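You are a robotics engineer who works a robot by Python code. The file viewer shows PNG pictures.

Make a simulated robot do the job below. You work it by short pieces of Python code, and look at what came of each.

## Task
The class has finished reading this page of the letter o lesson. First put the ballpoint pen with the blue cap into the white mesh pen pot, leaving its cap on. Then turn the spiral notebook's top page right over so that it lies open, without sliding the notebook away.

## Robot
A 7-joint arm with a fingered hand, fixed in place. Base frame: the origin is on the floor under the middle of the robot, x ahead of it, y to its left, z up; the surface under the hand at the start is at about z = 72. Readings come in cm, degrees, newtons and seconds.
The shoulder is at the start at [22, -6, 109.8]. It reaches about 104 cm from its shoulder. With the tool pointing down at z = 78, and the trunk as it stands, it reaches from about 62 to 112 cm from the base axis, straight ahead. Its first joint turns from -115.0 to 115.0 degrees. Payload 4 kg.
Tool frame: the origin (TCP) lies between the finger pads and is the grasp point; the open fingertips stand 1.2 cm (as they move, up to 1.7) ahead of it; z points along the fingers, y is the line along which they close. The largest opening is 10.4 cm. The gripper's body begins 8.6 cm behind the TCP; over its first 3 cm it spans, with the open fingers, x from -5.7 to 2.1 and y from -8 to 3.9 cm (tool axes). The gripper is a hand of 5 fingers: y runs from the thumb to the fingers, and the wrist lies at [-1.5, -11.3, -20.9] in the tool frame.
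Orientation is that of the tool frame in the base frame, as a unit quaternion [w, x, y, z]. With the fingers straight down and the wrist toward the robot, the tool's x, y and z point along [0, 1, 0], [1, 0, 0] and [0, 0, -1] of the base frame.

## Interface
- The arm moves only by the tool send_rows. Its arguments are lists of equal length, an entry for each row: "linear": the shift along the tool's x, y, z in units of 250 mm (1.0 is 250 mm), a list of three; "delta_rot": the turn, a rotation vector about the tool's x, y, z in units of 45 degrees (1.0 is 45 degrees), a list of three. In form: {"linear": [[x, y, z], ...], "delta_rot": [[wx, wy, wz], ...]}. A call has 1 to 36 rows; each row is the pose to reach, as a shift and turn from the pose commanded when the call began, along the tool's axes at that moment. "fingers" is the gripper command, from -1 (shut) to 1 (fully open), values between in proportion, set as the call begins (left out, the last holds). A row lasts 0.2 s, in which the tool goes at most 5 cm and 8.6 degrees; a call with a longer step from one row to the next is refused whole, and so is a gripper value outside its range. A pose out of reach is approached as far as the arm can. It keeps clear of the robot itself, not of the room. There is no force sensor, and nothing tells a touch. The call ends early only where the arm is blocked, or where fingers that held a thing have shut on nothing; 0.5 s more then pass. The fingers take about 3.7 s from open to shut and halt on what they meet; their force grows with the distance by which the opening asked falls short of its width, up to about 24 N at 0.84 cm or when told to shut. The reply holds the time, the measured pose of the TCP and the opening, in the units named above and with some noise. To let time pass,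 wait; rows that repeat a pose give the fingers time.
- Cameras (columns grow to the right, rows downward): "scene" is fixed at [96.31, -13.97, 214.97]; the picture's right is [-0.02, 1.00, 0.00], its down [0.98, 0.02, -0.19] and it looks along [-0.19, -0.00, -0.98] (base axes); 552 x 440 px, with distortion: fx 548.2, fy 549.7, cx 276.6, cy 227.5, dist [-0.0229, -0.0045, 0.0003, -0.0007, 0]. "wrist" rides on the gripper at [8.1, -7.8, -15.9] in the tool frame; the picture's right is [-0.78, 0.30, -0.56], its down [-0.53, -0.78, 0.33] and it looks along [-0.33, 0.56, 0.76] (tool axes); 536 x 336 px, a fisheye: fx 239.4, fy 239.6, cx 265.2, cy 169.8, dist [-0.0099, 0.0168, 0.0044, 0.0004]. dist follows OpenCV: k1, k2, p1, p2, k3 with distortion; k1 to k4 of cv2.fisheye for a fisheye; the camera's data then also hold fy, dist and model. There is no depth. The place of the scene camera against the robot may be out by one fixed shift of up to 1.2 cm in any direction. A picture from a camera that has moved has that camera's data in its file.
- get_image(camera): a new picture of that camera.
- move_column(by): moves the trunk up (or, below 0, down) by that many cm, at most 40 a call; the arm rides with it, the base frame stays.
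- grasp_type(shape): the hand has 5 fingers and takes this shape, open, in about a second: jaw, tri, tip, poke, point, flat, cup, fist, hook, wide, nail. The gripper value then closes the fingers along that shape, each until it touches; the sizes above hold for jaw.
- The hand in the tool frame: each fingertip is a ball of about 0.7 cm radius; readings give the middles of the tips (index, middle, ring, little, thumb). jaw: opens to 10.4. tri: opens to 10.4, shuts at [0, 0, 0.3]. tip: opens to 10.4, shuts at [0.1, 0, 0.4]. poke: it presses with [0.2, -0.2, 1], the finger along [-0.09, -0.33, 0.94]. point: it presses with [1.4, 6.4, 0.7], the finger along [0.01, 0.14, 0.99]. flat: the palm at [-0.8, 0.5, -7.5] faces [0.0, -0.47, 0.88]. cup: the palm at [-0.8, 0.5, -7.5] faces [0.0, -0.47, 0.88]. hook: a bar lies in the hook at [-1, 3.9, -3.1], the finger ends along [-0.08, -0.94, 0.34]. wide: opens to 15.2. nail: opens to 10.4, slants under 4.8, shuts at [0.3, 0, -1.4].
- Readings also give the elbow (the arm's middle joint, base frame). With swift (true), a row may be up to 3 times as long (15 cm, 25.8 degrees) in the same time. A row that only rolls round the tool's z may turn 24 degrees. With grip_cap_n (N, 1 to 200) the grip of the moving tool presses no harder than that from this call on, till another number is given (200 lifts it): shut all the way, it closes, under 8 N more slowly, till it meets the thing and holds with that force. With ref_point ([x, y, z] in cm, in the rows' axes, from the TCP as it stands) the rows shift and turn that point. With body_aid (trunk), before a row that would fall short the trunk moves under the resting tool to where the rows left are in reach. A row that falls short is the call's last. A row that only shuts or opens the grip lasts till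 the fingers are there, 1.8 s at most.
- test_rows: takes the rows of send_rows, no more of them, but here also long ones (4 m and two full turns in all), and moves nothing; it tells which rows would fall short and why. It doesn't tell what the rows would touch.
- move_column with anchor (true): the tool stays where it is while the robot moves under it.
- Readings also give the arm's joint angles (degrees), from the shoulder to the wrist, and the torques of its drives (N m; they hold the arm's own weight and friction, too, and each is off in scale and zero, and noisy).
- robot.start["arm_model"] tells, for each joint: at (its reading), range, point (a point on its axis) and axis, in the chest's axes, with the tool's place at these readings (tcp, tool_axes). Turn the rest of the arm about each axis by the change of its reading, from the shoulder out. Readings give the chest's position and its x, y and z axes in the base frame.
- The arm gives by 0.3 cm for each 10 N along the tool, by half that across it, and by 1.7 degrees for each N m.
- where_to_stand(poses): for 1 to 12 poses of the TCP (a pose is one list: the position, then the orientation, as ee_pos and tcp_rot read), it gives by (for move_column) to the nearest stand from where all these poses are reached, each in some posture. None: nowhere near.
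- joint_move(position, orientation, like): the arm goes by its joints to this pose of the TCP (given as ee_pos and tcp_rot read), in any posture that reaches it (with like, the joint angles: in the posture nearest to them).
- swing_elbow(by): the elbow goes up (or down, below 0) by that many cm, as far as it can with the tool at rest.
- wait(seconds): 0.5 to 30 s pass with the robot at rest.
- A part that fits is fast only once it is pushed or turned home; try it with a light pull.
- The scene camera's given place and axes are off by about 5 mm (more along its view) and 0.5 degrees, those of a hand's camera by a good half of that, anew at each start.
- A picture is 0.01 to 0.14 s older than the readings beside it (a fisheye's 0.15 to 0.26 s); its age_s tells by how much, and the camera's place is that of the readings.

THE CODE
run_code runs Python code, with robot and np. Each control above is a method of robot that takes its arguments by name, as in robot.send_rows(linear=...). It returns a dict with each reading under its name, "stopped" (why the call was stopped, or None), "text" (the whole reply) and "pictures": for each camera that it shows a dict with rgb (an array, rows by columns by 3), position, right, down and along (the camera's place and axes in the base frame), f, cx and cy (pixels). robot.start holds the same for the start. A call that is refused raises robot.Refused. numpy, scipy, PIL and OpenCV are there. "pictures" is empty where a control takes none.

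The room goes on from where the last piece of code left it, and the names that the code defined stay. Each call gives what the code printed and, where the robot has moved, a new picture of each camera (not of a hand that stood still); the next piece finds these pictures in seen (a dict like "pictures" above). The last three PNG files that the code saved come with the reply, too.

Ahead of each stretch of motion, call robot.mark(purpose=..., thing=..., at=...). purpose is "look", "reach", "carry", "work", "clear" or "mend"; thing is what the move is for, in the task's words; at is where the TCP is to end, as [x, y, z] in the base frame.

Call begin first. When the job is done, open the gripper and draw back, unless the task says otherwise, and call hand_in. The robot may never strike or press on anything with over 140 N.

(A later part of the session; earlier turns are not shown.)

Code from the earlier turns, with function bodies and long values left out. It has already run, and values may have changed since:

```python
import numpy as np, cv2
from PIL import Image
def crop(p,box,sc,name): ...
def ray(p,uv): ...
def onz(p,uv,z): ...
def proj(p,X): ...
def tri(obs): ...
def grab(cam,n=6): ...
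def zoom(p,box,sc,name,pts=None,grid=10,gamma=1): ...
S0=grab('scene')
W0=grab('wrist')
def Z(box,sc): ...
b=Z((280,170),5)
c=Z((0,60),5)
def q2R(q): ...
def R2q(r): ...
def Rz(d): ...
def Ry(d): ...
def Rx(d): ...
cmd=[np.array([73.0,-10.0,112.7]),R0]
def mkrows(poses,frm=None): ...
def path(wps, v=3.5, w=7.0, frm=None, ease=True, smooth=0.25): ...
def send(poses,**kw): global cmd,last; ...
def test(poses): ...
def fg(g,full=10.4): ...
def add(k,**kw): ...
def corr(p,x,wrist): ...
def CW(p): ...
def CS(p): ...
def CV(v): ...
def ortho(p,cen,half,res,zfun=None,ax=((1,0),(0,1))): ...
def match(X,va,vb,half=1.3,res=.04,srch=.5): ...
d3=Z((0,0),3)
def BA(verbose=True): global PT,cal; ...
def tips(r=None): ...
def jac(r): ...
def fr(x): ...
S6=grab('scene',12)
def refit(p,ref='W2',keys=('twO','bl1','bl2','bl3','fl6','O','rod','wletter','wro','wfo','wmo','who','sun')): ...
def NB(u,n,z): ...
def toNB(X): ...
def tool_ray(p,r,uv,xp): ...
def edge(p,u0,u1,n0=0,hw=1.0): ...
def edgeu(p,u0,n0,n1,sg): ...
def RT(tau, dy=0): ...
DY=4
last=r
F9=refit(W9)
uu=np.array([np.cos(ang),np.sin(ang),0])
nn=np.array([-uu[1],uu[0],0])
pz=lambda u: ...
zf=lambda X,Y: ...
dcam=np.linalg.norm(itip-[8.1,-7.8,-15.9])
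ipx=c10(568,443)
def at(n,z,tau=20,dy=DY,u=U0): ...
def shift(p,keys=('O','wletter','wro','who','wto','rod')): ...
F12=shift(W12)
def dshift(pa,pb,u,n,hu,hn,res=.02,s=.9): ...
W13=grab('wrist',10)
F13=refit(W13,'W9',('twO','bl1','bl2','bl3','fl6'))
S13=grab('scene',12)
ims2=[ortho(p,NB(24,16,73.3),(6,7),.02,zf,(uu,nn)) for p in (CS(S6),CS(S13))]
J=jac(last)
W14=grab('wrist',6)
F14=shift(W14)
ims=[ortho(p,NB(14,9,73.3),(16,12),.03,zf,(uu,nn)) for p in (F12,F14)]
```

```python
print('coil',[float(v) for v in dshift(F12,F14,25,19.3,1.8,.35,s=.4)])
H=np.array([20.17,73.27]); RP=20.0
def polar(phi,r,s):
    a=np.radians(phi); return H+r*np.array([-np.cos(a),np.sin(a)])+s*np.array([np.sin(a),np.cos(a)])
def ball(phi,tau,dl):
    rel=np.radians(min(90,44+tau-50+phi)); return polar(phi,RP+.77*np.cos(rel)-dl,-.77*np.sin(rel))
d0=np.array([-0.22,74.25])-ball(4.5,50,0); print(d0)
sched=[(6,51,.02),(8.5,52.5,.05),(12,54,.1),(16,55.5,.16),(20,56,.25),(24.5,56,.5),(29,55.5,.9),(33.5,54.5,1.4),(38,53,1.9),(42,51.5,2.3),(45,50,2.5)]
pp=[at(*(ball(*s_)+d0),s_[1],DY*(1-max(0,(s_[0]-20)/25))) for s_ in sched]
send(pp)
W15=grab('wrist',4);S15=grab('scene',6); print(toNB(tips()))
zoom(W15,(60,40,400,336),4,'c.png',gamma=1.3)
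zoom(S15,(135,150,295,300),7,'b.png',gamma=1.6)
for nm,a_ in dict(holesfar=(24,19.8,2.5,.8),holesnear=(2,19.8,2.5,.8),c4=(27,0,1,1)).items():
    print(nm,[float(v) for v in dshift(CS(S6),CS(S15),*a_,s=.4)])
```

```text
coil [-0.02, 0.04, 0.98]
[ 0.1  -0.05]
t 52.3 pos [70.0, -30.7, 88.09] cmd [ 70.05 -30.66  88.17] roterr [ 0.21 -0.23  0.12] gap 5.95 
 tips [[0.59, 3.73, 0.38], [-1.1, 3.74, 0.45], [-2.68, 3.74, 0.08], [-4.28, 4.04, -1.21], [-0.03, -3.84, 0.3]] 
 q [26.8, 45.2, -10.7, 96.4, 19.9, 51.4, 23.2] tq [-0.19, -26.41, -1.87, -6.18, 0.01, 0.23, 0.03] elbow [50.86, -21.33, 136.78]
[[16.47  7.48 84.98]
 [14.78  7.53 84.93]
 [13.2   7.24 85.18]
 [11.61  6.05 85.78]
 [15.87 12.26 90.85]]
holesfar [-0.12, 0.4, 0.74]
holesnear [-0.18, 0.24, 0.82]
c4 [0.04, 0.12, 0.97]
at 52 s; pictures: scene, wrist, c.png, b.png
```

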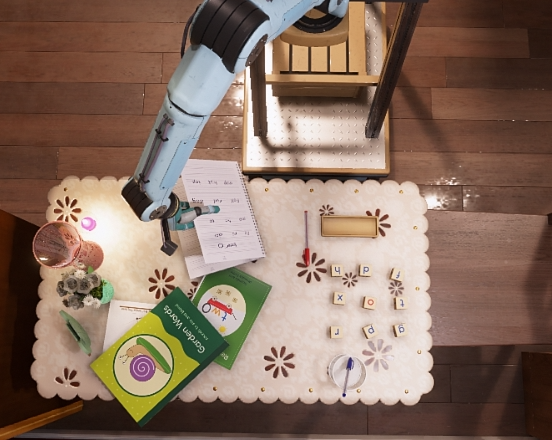

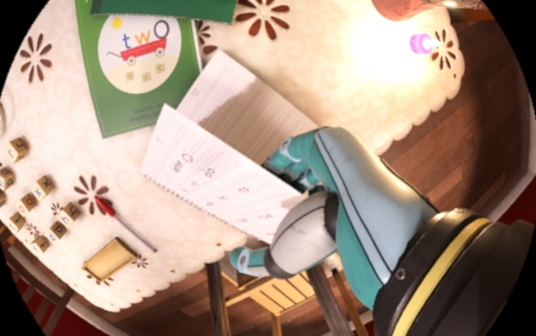

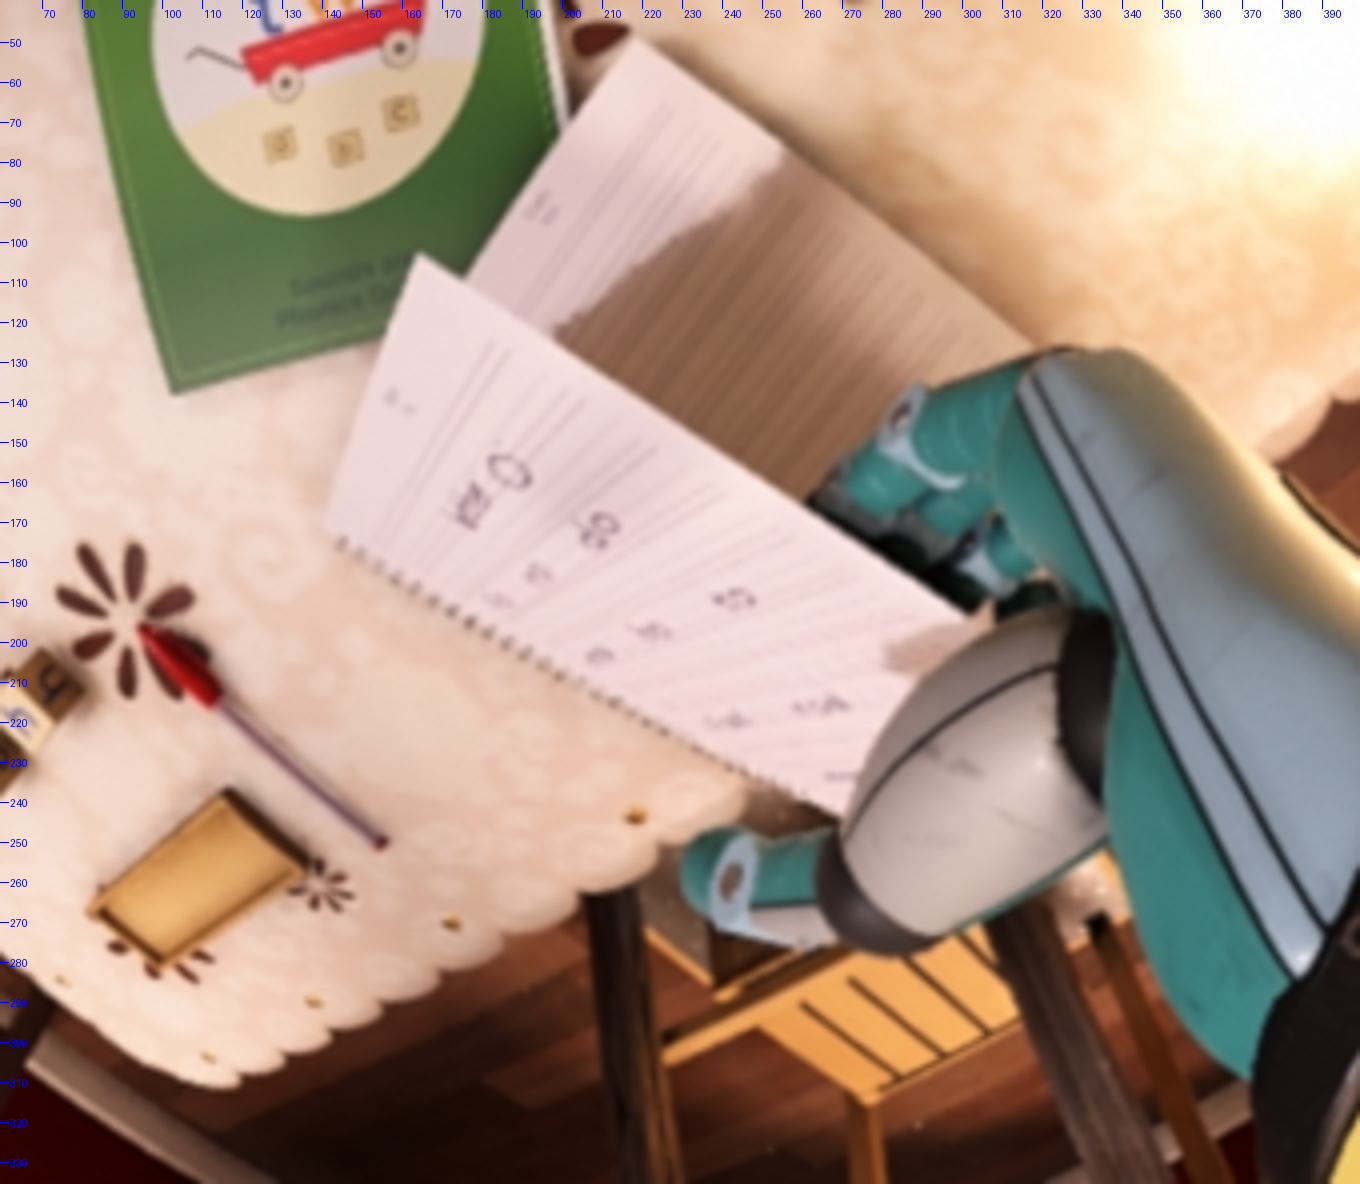

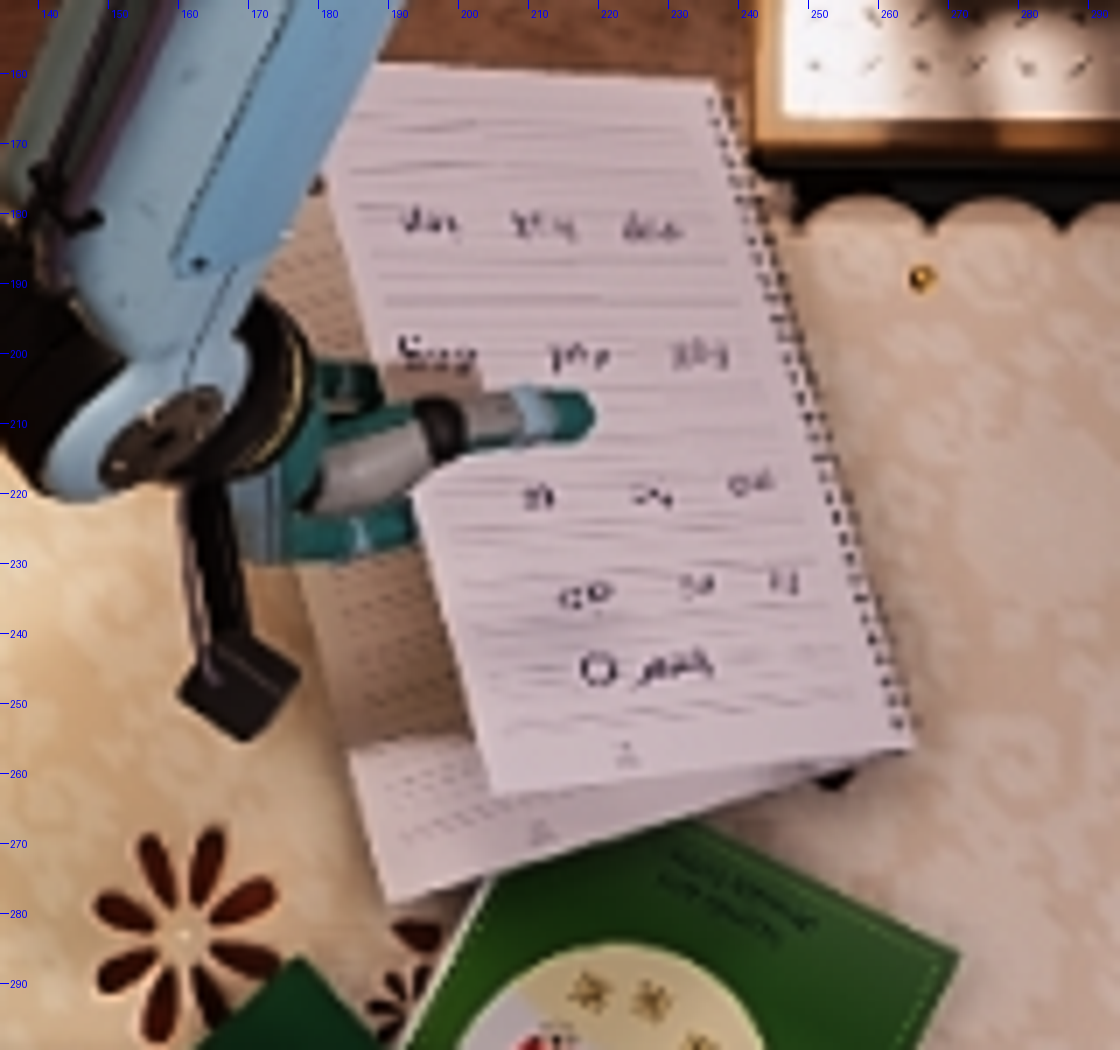

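```python
s15=Z((135,150),7);c15=Z((60,40),4)
for nm,u,v in [('corner',s15(494,794),c15(418,252)),('O',s15(598,668),c15(509,470)),('to',s15(539,497),c15(735,599)),('spine',s15(914,746),c15(322,524)),('fo',s15(783,582),c15(500,601))]:
    X,e=tri([(CS(S15),u),(CW(W15),v)]); q=toNB(X); d=np.array([q[1]-H[0],q[2]-pz(q[0])]); print(nm,q,e,'r',np.hypot(*d),'phi',np.degrees(np.arctan2(d[1],-d[0])))
for nm,u,v,w in [('tray far',b(206,332),c(668,860),c15(222,800)),('tray near',b(206,228),c(622,965),c15(306,876))]:
    X,e=tri([(CS(S0),u),(CW(W0),v),(CW(W15),w)]); print(nm,X,toNB(X),e)
print('redpen',toNB(PT['redtip']),toNB(onz(CW(W15),c15(380,843),72.2)))
# post: intersect scene line plane with wrist rays
o=CS(S15)['position']; nrm=np.cross(ray(CS(S15),(372,132)),ray(CS(S15),(411,3)))
for uv in (c15(610,900),c15(635,1180)):
    d=ray(CW(W15),uv); p=CW(W15)['position']; print('post',p+d*((o-p)@nrm)/(d@nrm))
```

```text
corner [26.76  6.4  87.78] [array([ 0.1, -0.3]), array([-0.2, -0.8])] r 19.682528133923427 phi 45.6233057398677
O [22.94 10.58 83.66] [array([ 0. , -0.2]), array([-0.2, -0.3])] r 13.934341110568537 phi 46.518621966358225
to [16.63 10.24 83.75] [array([0., 0.]), array([0.1, 0. ])] r 14.434821060335919 phi 46.52506963745414
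spine [27.25 20.42 73.66] [array([ 0. , -0.3]), array([-0.3, -0.4])] r 0.25944609342134634 phi -163.49407163281646
fo [20.54 17.49 76.71] [array([-0. , -0.3]), array([-0.4, -0.3])] r 4.225506181598989 phi 50.66883962909349
tray far [71.81 -2.38 73.19] [26.15 36.03 73.19] [array([ 0.5, -1.1]), array([ 0.5, -0. ]), array([-0.7, -1. ])]
tray near [66.52 -2.53 73.56] [21.07 37.48 73.56] [array([-0. , -0.4]), array([0. , 0.1]), array([-0.6, -0.4])]
redpen [32.68 30.07 72.52] [18.6  34.48 72.2 ]
post [20.75 21.25 24.55]
post [17.49 20.22 60.44]
at 52 s; pictures: none, as the robot has not moved
```

```python
H=np.array([20.3,73.3]); mid=np.array([0,0,0.35])
q0=toNB(cmd[0]+cmd[1].apply(mid)); d=q0[1:]-H; r0=np.hypot(*d); ps0=np.degrees(np.arctan2(d[1],-d[0])); print(q0,r0,ps0)
def cage(psi,r,tau):
    Mx=RT(tau,0); n,z=polar(psi,r,0); return (NB(q0[0],n,z)-Mx.apply(mid),Mx)
N=30; sp=np.ones(N); sp[:2]=(.5,.8); sp[-4:]=(.85,.7,.5,.3); f=np.cumsum(sp)/sp.sum()
arc=[cage(ps0+(170.5-ps0)*x, r0+(17.1-r0)*min(1,x*3), 50-88*x) for x in f]
pe,Me=arc[-1]
out=[(pe+nn*a_+[0,0,b_],Me) for a_,b_ in ((.6,-.1),(1.4,-.25),(2.2,-.35),(3,-.35),(3.8,-.2))]
test(arc+out)
print(toNB(pe+Me.apply([[8.1,-7.8,-15.9],[-1.5,-11.3,-20.9],[0,-2.1,.3],[.6,2,.4]])))
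```

```text
[15.95  9.87 87.94] 17.978183735724315 54.532328983100584
every row is in reach
fingertips at the last pose, as now bent (base frame): [[62.0, -3.4, 78.2], [60.4, -3.9, 78.2], [58.8, -4.2, 78.5], [57.2, -4.1, 79.6], [59.6, 2.1, 73.6]]
[[24.05 53.32 84.13]
 [14.45 59.15 85.91]
 [15.95 38.85 74.87]
 [16.55 35.56 77.31]]
at 52 s; pictures: scene, wrist
```

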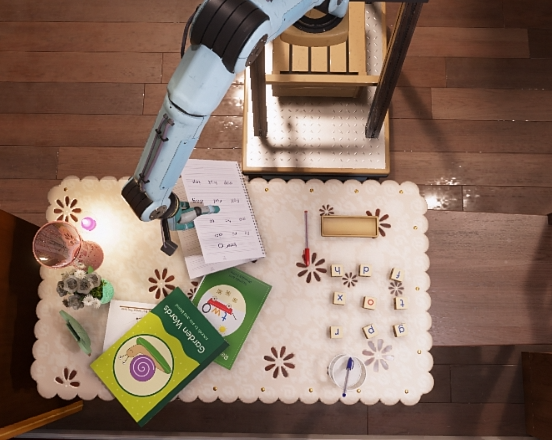

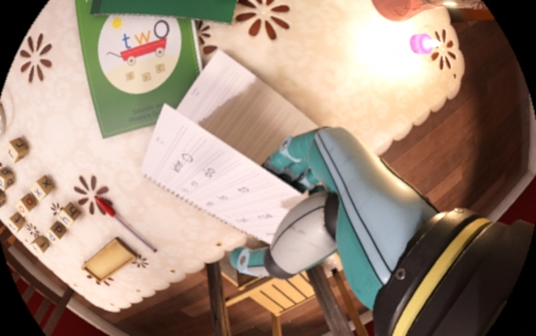

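```python
robot.mark(purpose='work',thing="spiral notebook's top page",at=pe.tolist())
send(arc,fingers=fg(2.8))
W16=grab('wrist',4);S16=grab('scene',4); print(toNB(tips()))
zoom(W16,(60,40,400,336),4,'c.png',gamma=1.3)
zoom(S16,(150,120,400,300),6,'b.png',gamma=1.6)
```

```text
t 59.2 pos [61.5, -4.26, 76.38] cmd [61.67 -4.17 76.4 ] roterr [-0.03 -0.08 -0.01] gap 2.78 
 tips [[0.56, 2.07, 0.41], [-1.13, 2.15, 0.42], [-2.73, 2.22, 0.02], [-4.21, 2.39, -1.12], [-0.09, -2.15, 0.3]] 
 q [-90.2, 98.0, -57.1, 123.2, 18.7, 31.2, 107.9] tq [0.3, -19.01, -8.41, 3.89, -0.55, 0.36, -0.01] elbow [25.47, 35.61, 101.57]
[[16.32 35.46 77.33]
 [14.63 35.4  77.38]
 [13.03 35.59 77.74]
 [11.55 36.16 78.74]
 [15.67 38.86 74.82]]
at 59 s; pictures: scene, wrist, c.png, b.png
```

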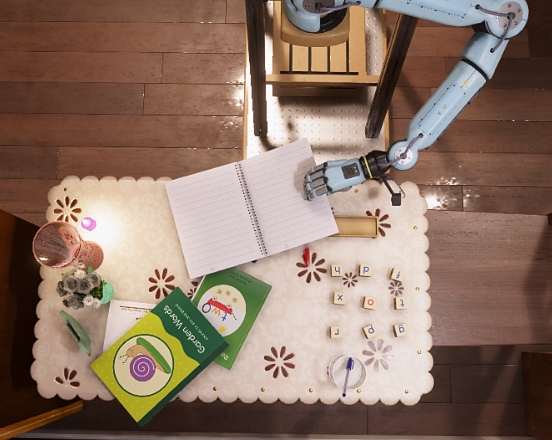

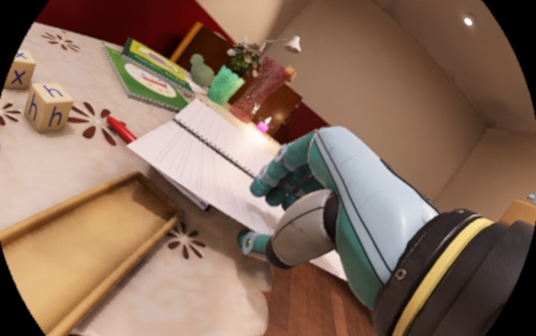

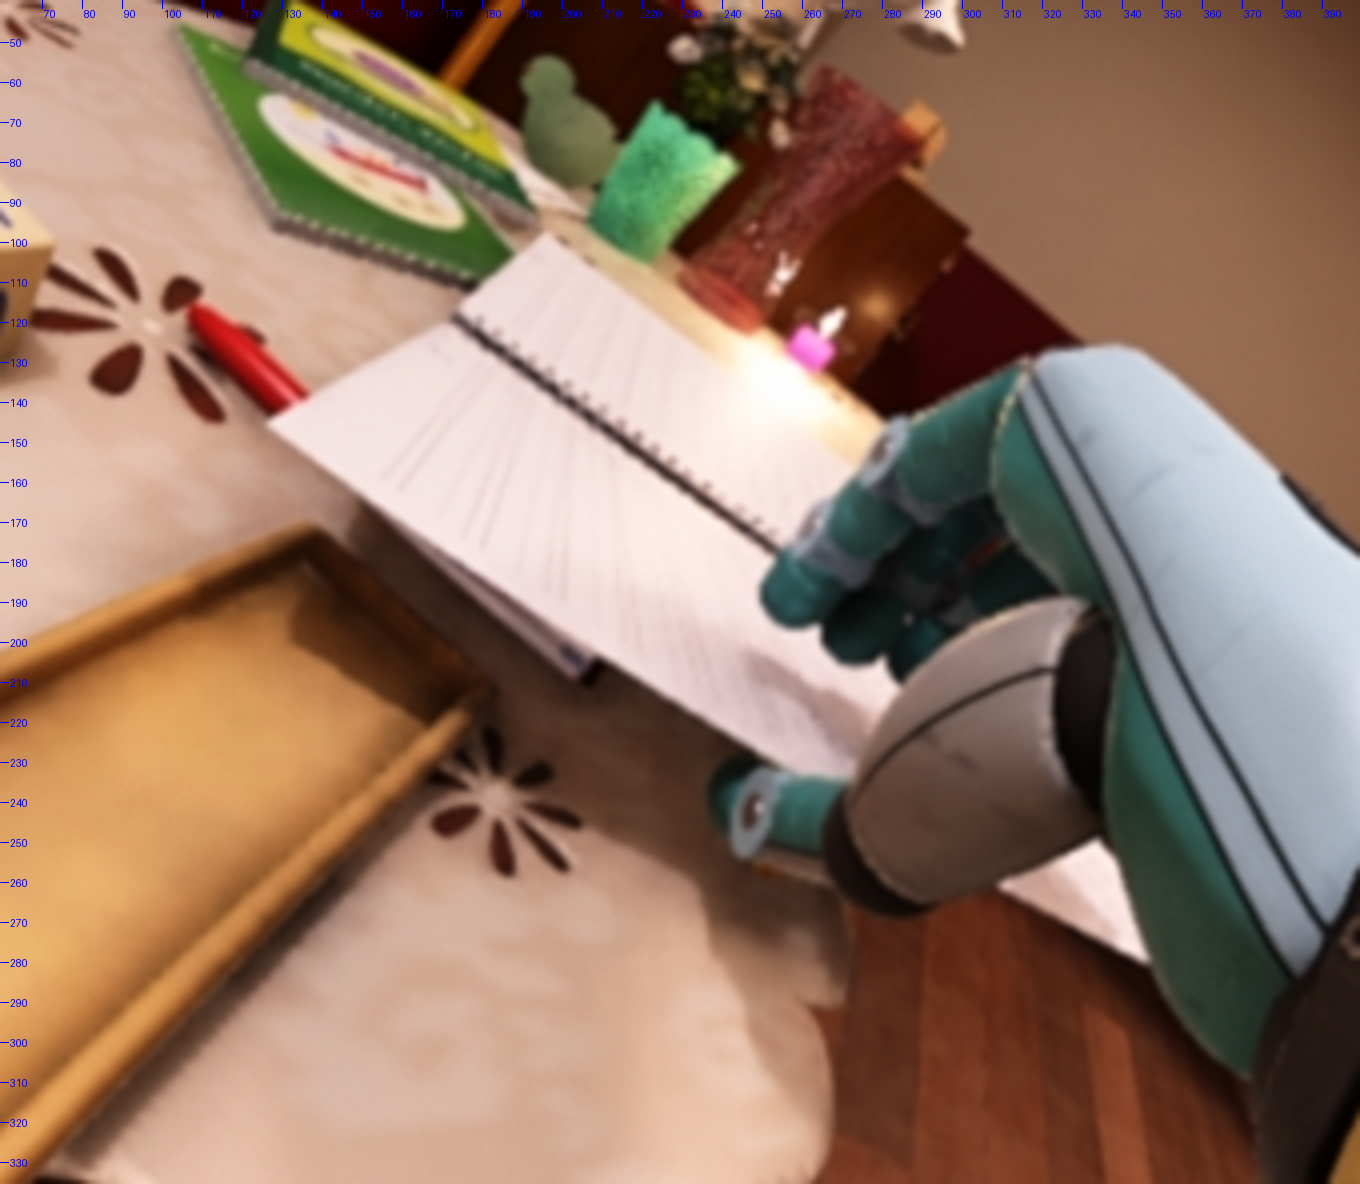

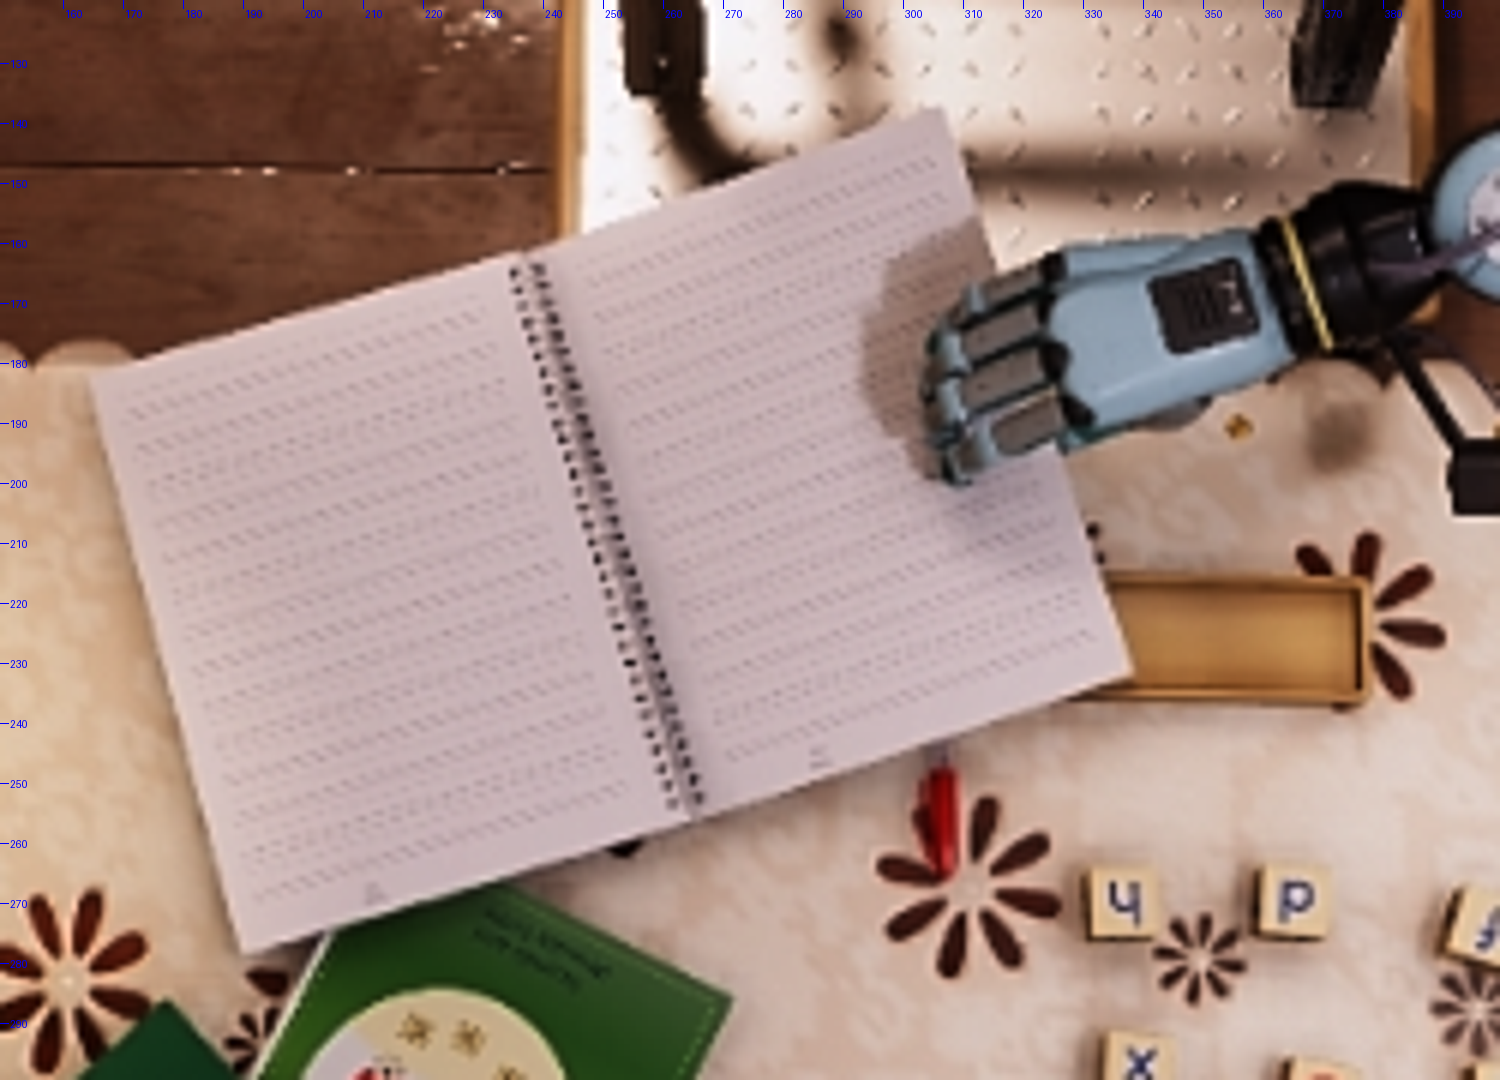

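```python
rows=[(.3,0,-38),(.8,-.05,-38),(1.4,-.1,-38),(2.1,-.1,-38),(2.9,0,-38),(3.6,.7,-38),(4.2,2.1,-37),(4.6,4.5,-34.5),(4.8,7.5,-31),(4.8,10.5,-27),(4.8,13.5,-23),(4.8,16,-20),(4.8,17.5,-18),(4.8,18,-17.5)]
out=[(pe+nn*a_+[0,0,b_],RT(t_,0)) for a_,b_,t_ in rows]
r=test(out)
if 'every row is in reach' in r['text']:
    robot.mark(purpose='clear',thing="spiral notebook's top page",at=out[-1][0].tolist())
    send(out,fingers=1)
    W17=grab('wrist',4);S17=grab('scene',6)
    zoom(W17,(0,0,536,336),3,'c.png',gamma=1.3,grid=20)
    zoom(S17,(20,120,450,430),3,'b.png',gamma=1.3,grid=20)
```

```text
every row is in reach
fingertips at the last pose, as now bent (base frame): [[61.4, -1.5, 94.6], [59.8, -2.0, 94.6], [58.2, -2.4, 95.1], [56.7, -2.8, 96.3], [59.6, 2.3, 93.4]]
t 62.5 pos [60.2, 0.42, 94.29] cmd [60.23  0.41 94.4 ] roterr [-0.2  -0.04 -0.05] gap 10.13 
 tips [[0.62, 5.66, 0.35], [-1.13, 5.93, 0.38], [-2.71, 5.92, 0.01], [-4.36, 5.69, -1.84], [-0.04, -5.99, 0.04]] 
 q [-92.9, 62.7, -75.4, 134.6, 10.4, 32.0, 88.8] tq [-0.33, -18.37, -8.46, -2.35, -0.7, 0.09, -0.04] elbow [24.09, 32.14, 127.93]
at 63 s; pictures: scene, wrist, c.png, b.png
```

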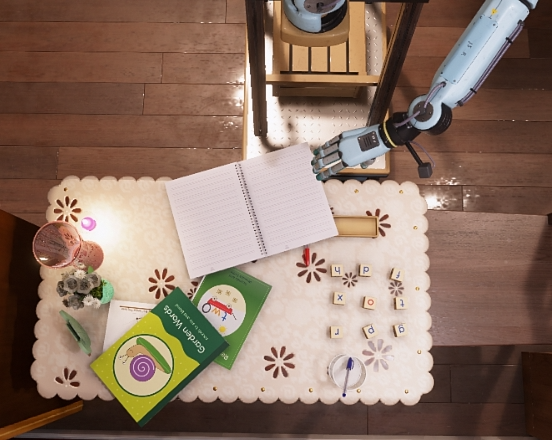

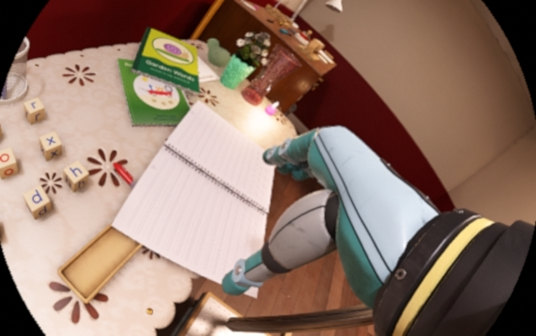

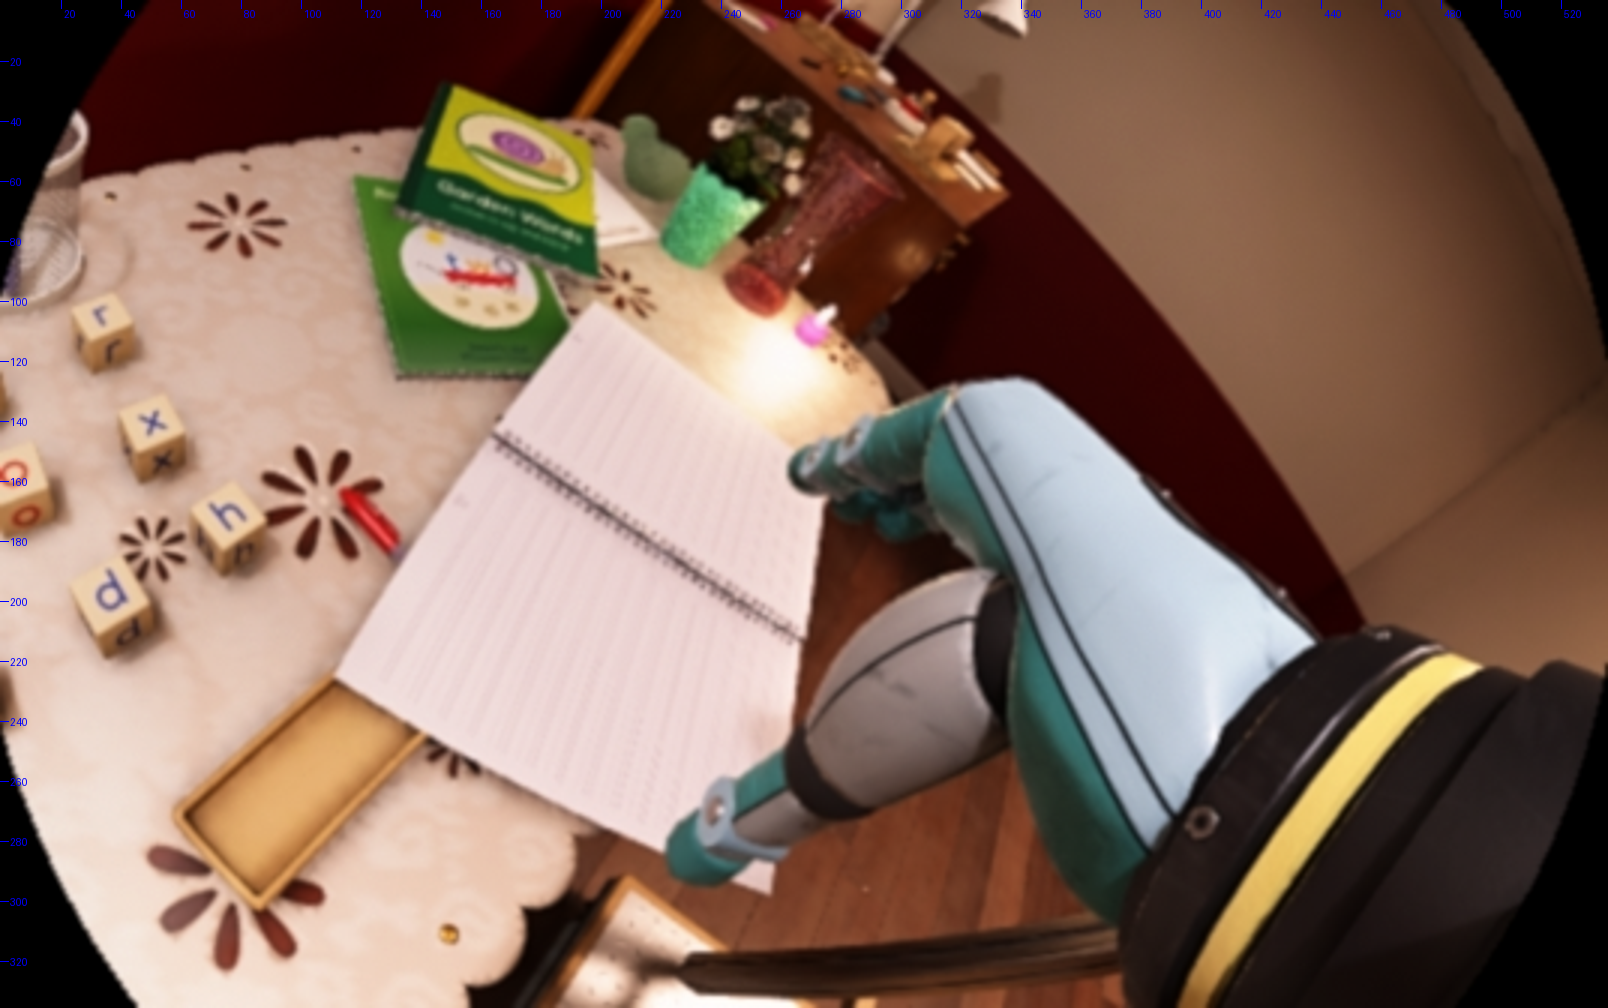

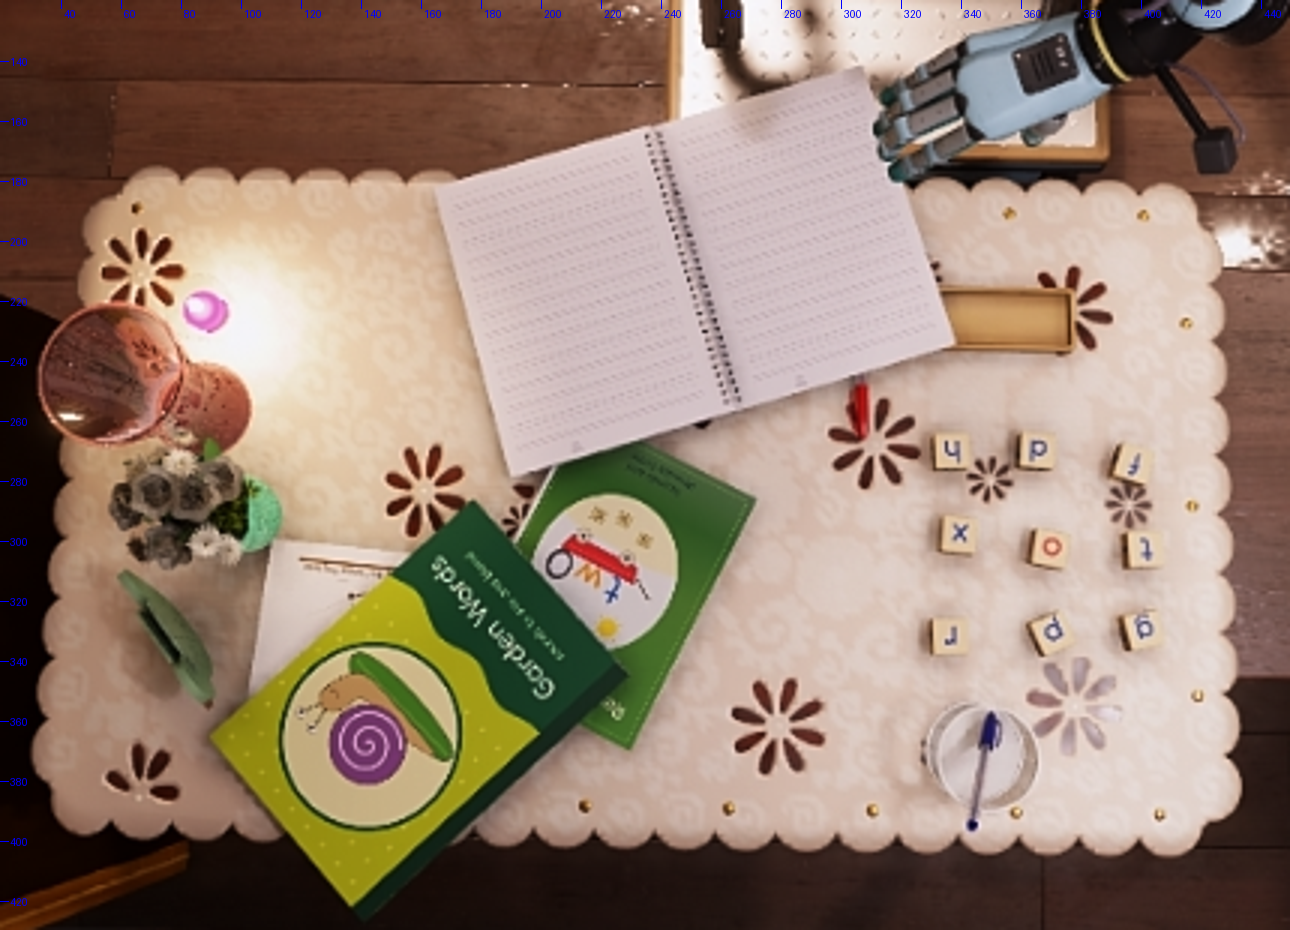

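```python
s17=Z((20,120),3)
X,e=tri([(CS(S17),s17(955,344)),(CW(W17),d3(334,677))]); q=toNB(X); print(q,e,'angle',np.degrees(np.arctan2(q[2]-pz(q[0]),-(q[1]-H[0])))%360)
for nm,a_ in dict(c4=(27,0,1,1),c1=(0,0,1,1)).items():
    print(nm,[float(v) for v in dshift(CS(S0),CS(S17),*a_,s=.8)])
dd=np.abs(S17['rgb'].astype(int)-S0['rgb']).clip(0,85)*3
Image.fromarray(dd.astype(np.uint8)).resize((1104,880)).save('a.png')
```

```text
[27.23 40.24 73.2 ] [array([-0.1, -0.1]), array([-0.2, -0. ])] angle 181.51988255272664
c4 [0.0, 0.22, 0.98]
c1 [0.0, -0.06, 0.95]
at 63 s; pictures: a.png
```

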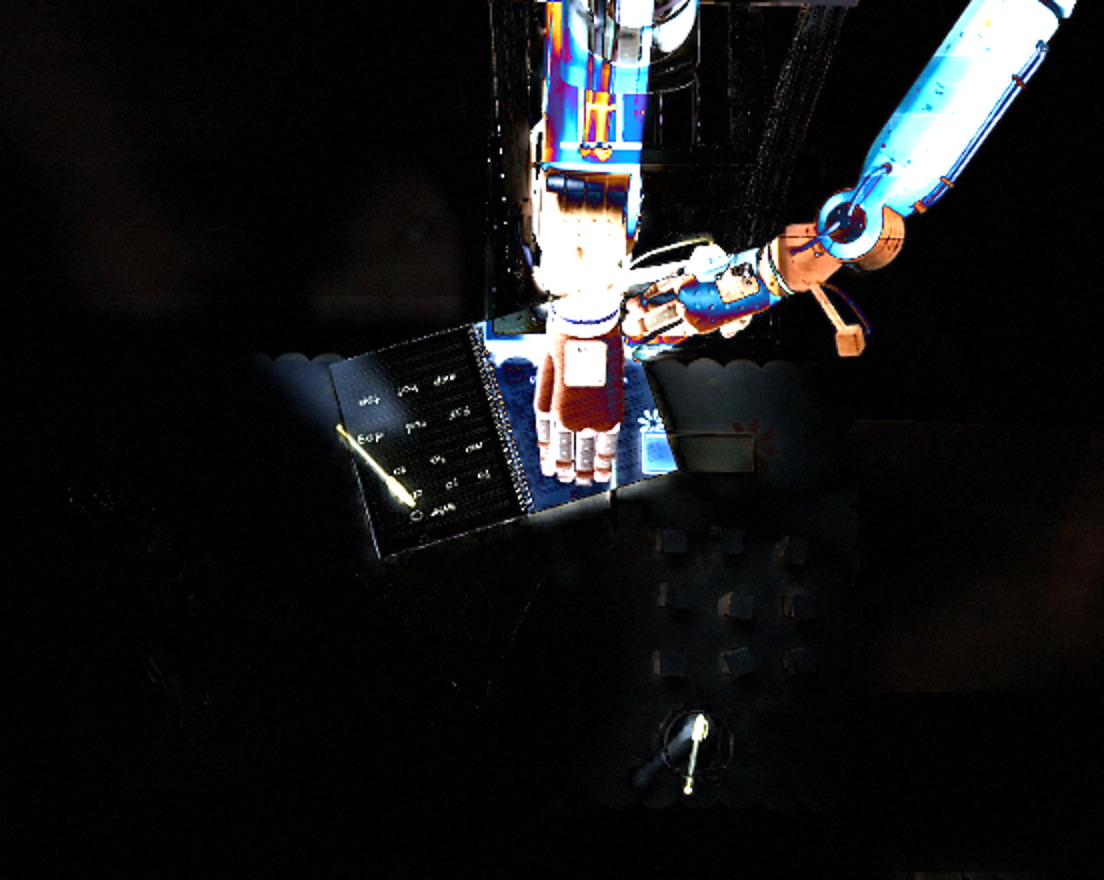

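Request:
hand_in()

```text
Handed in.
```

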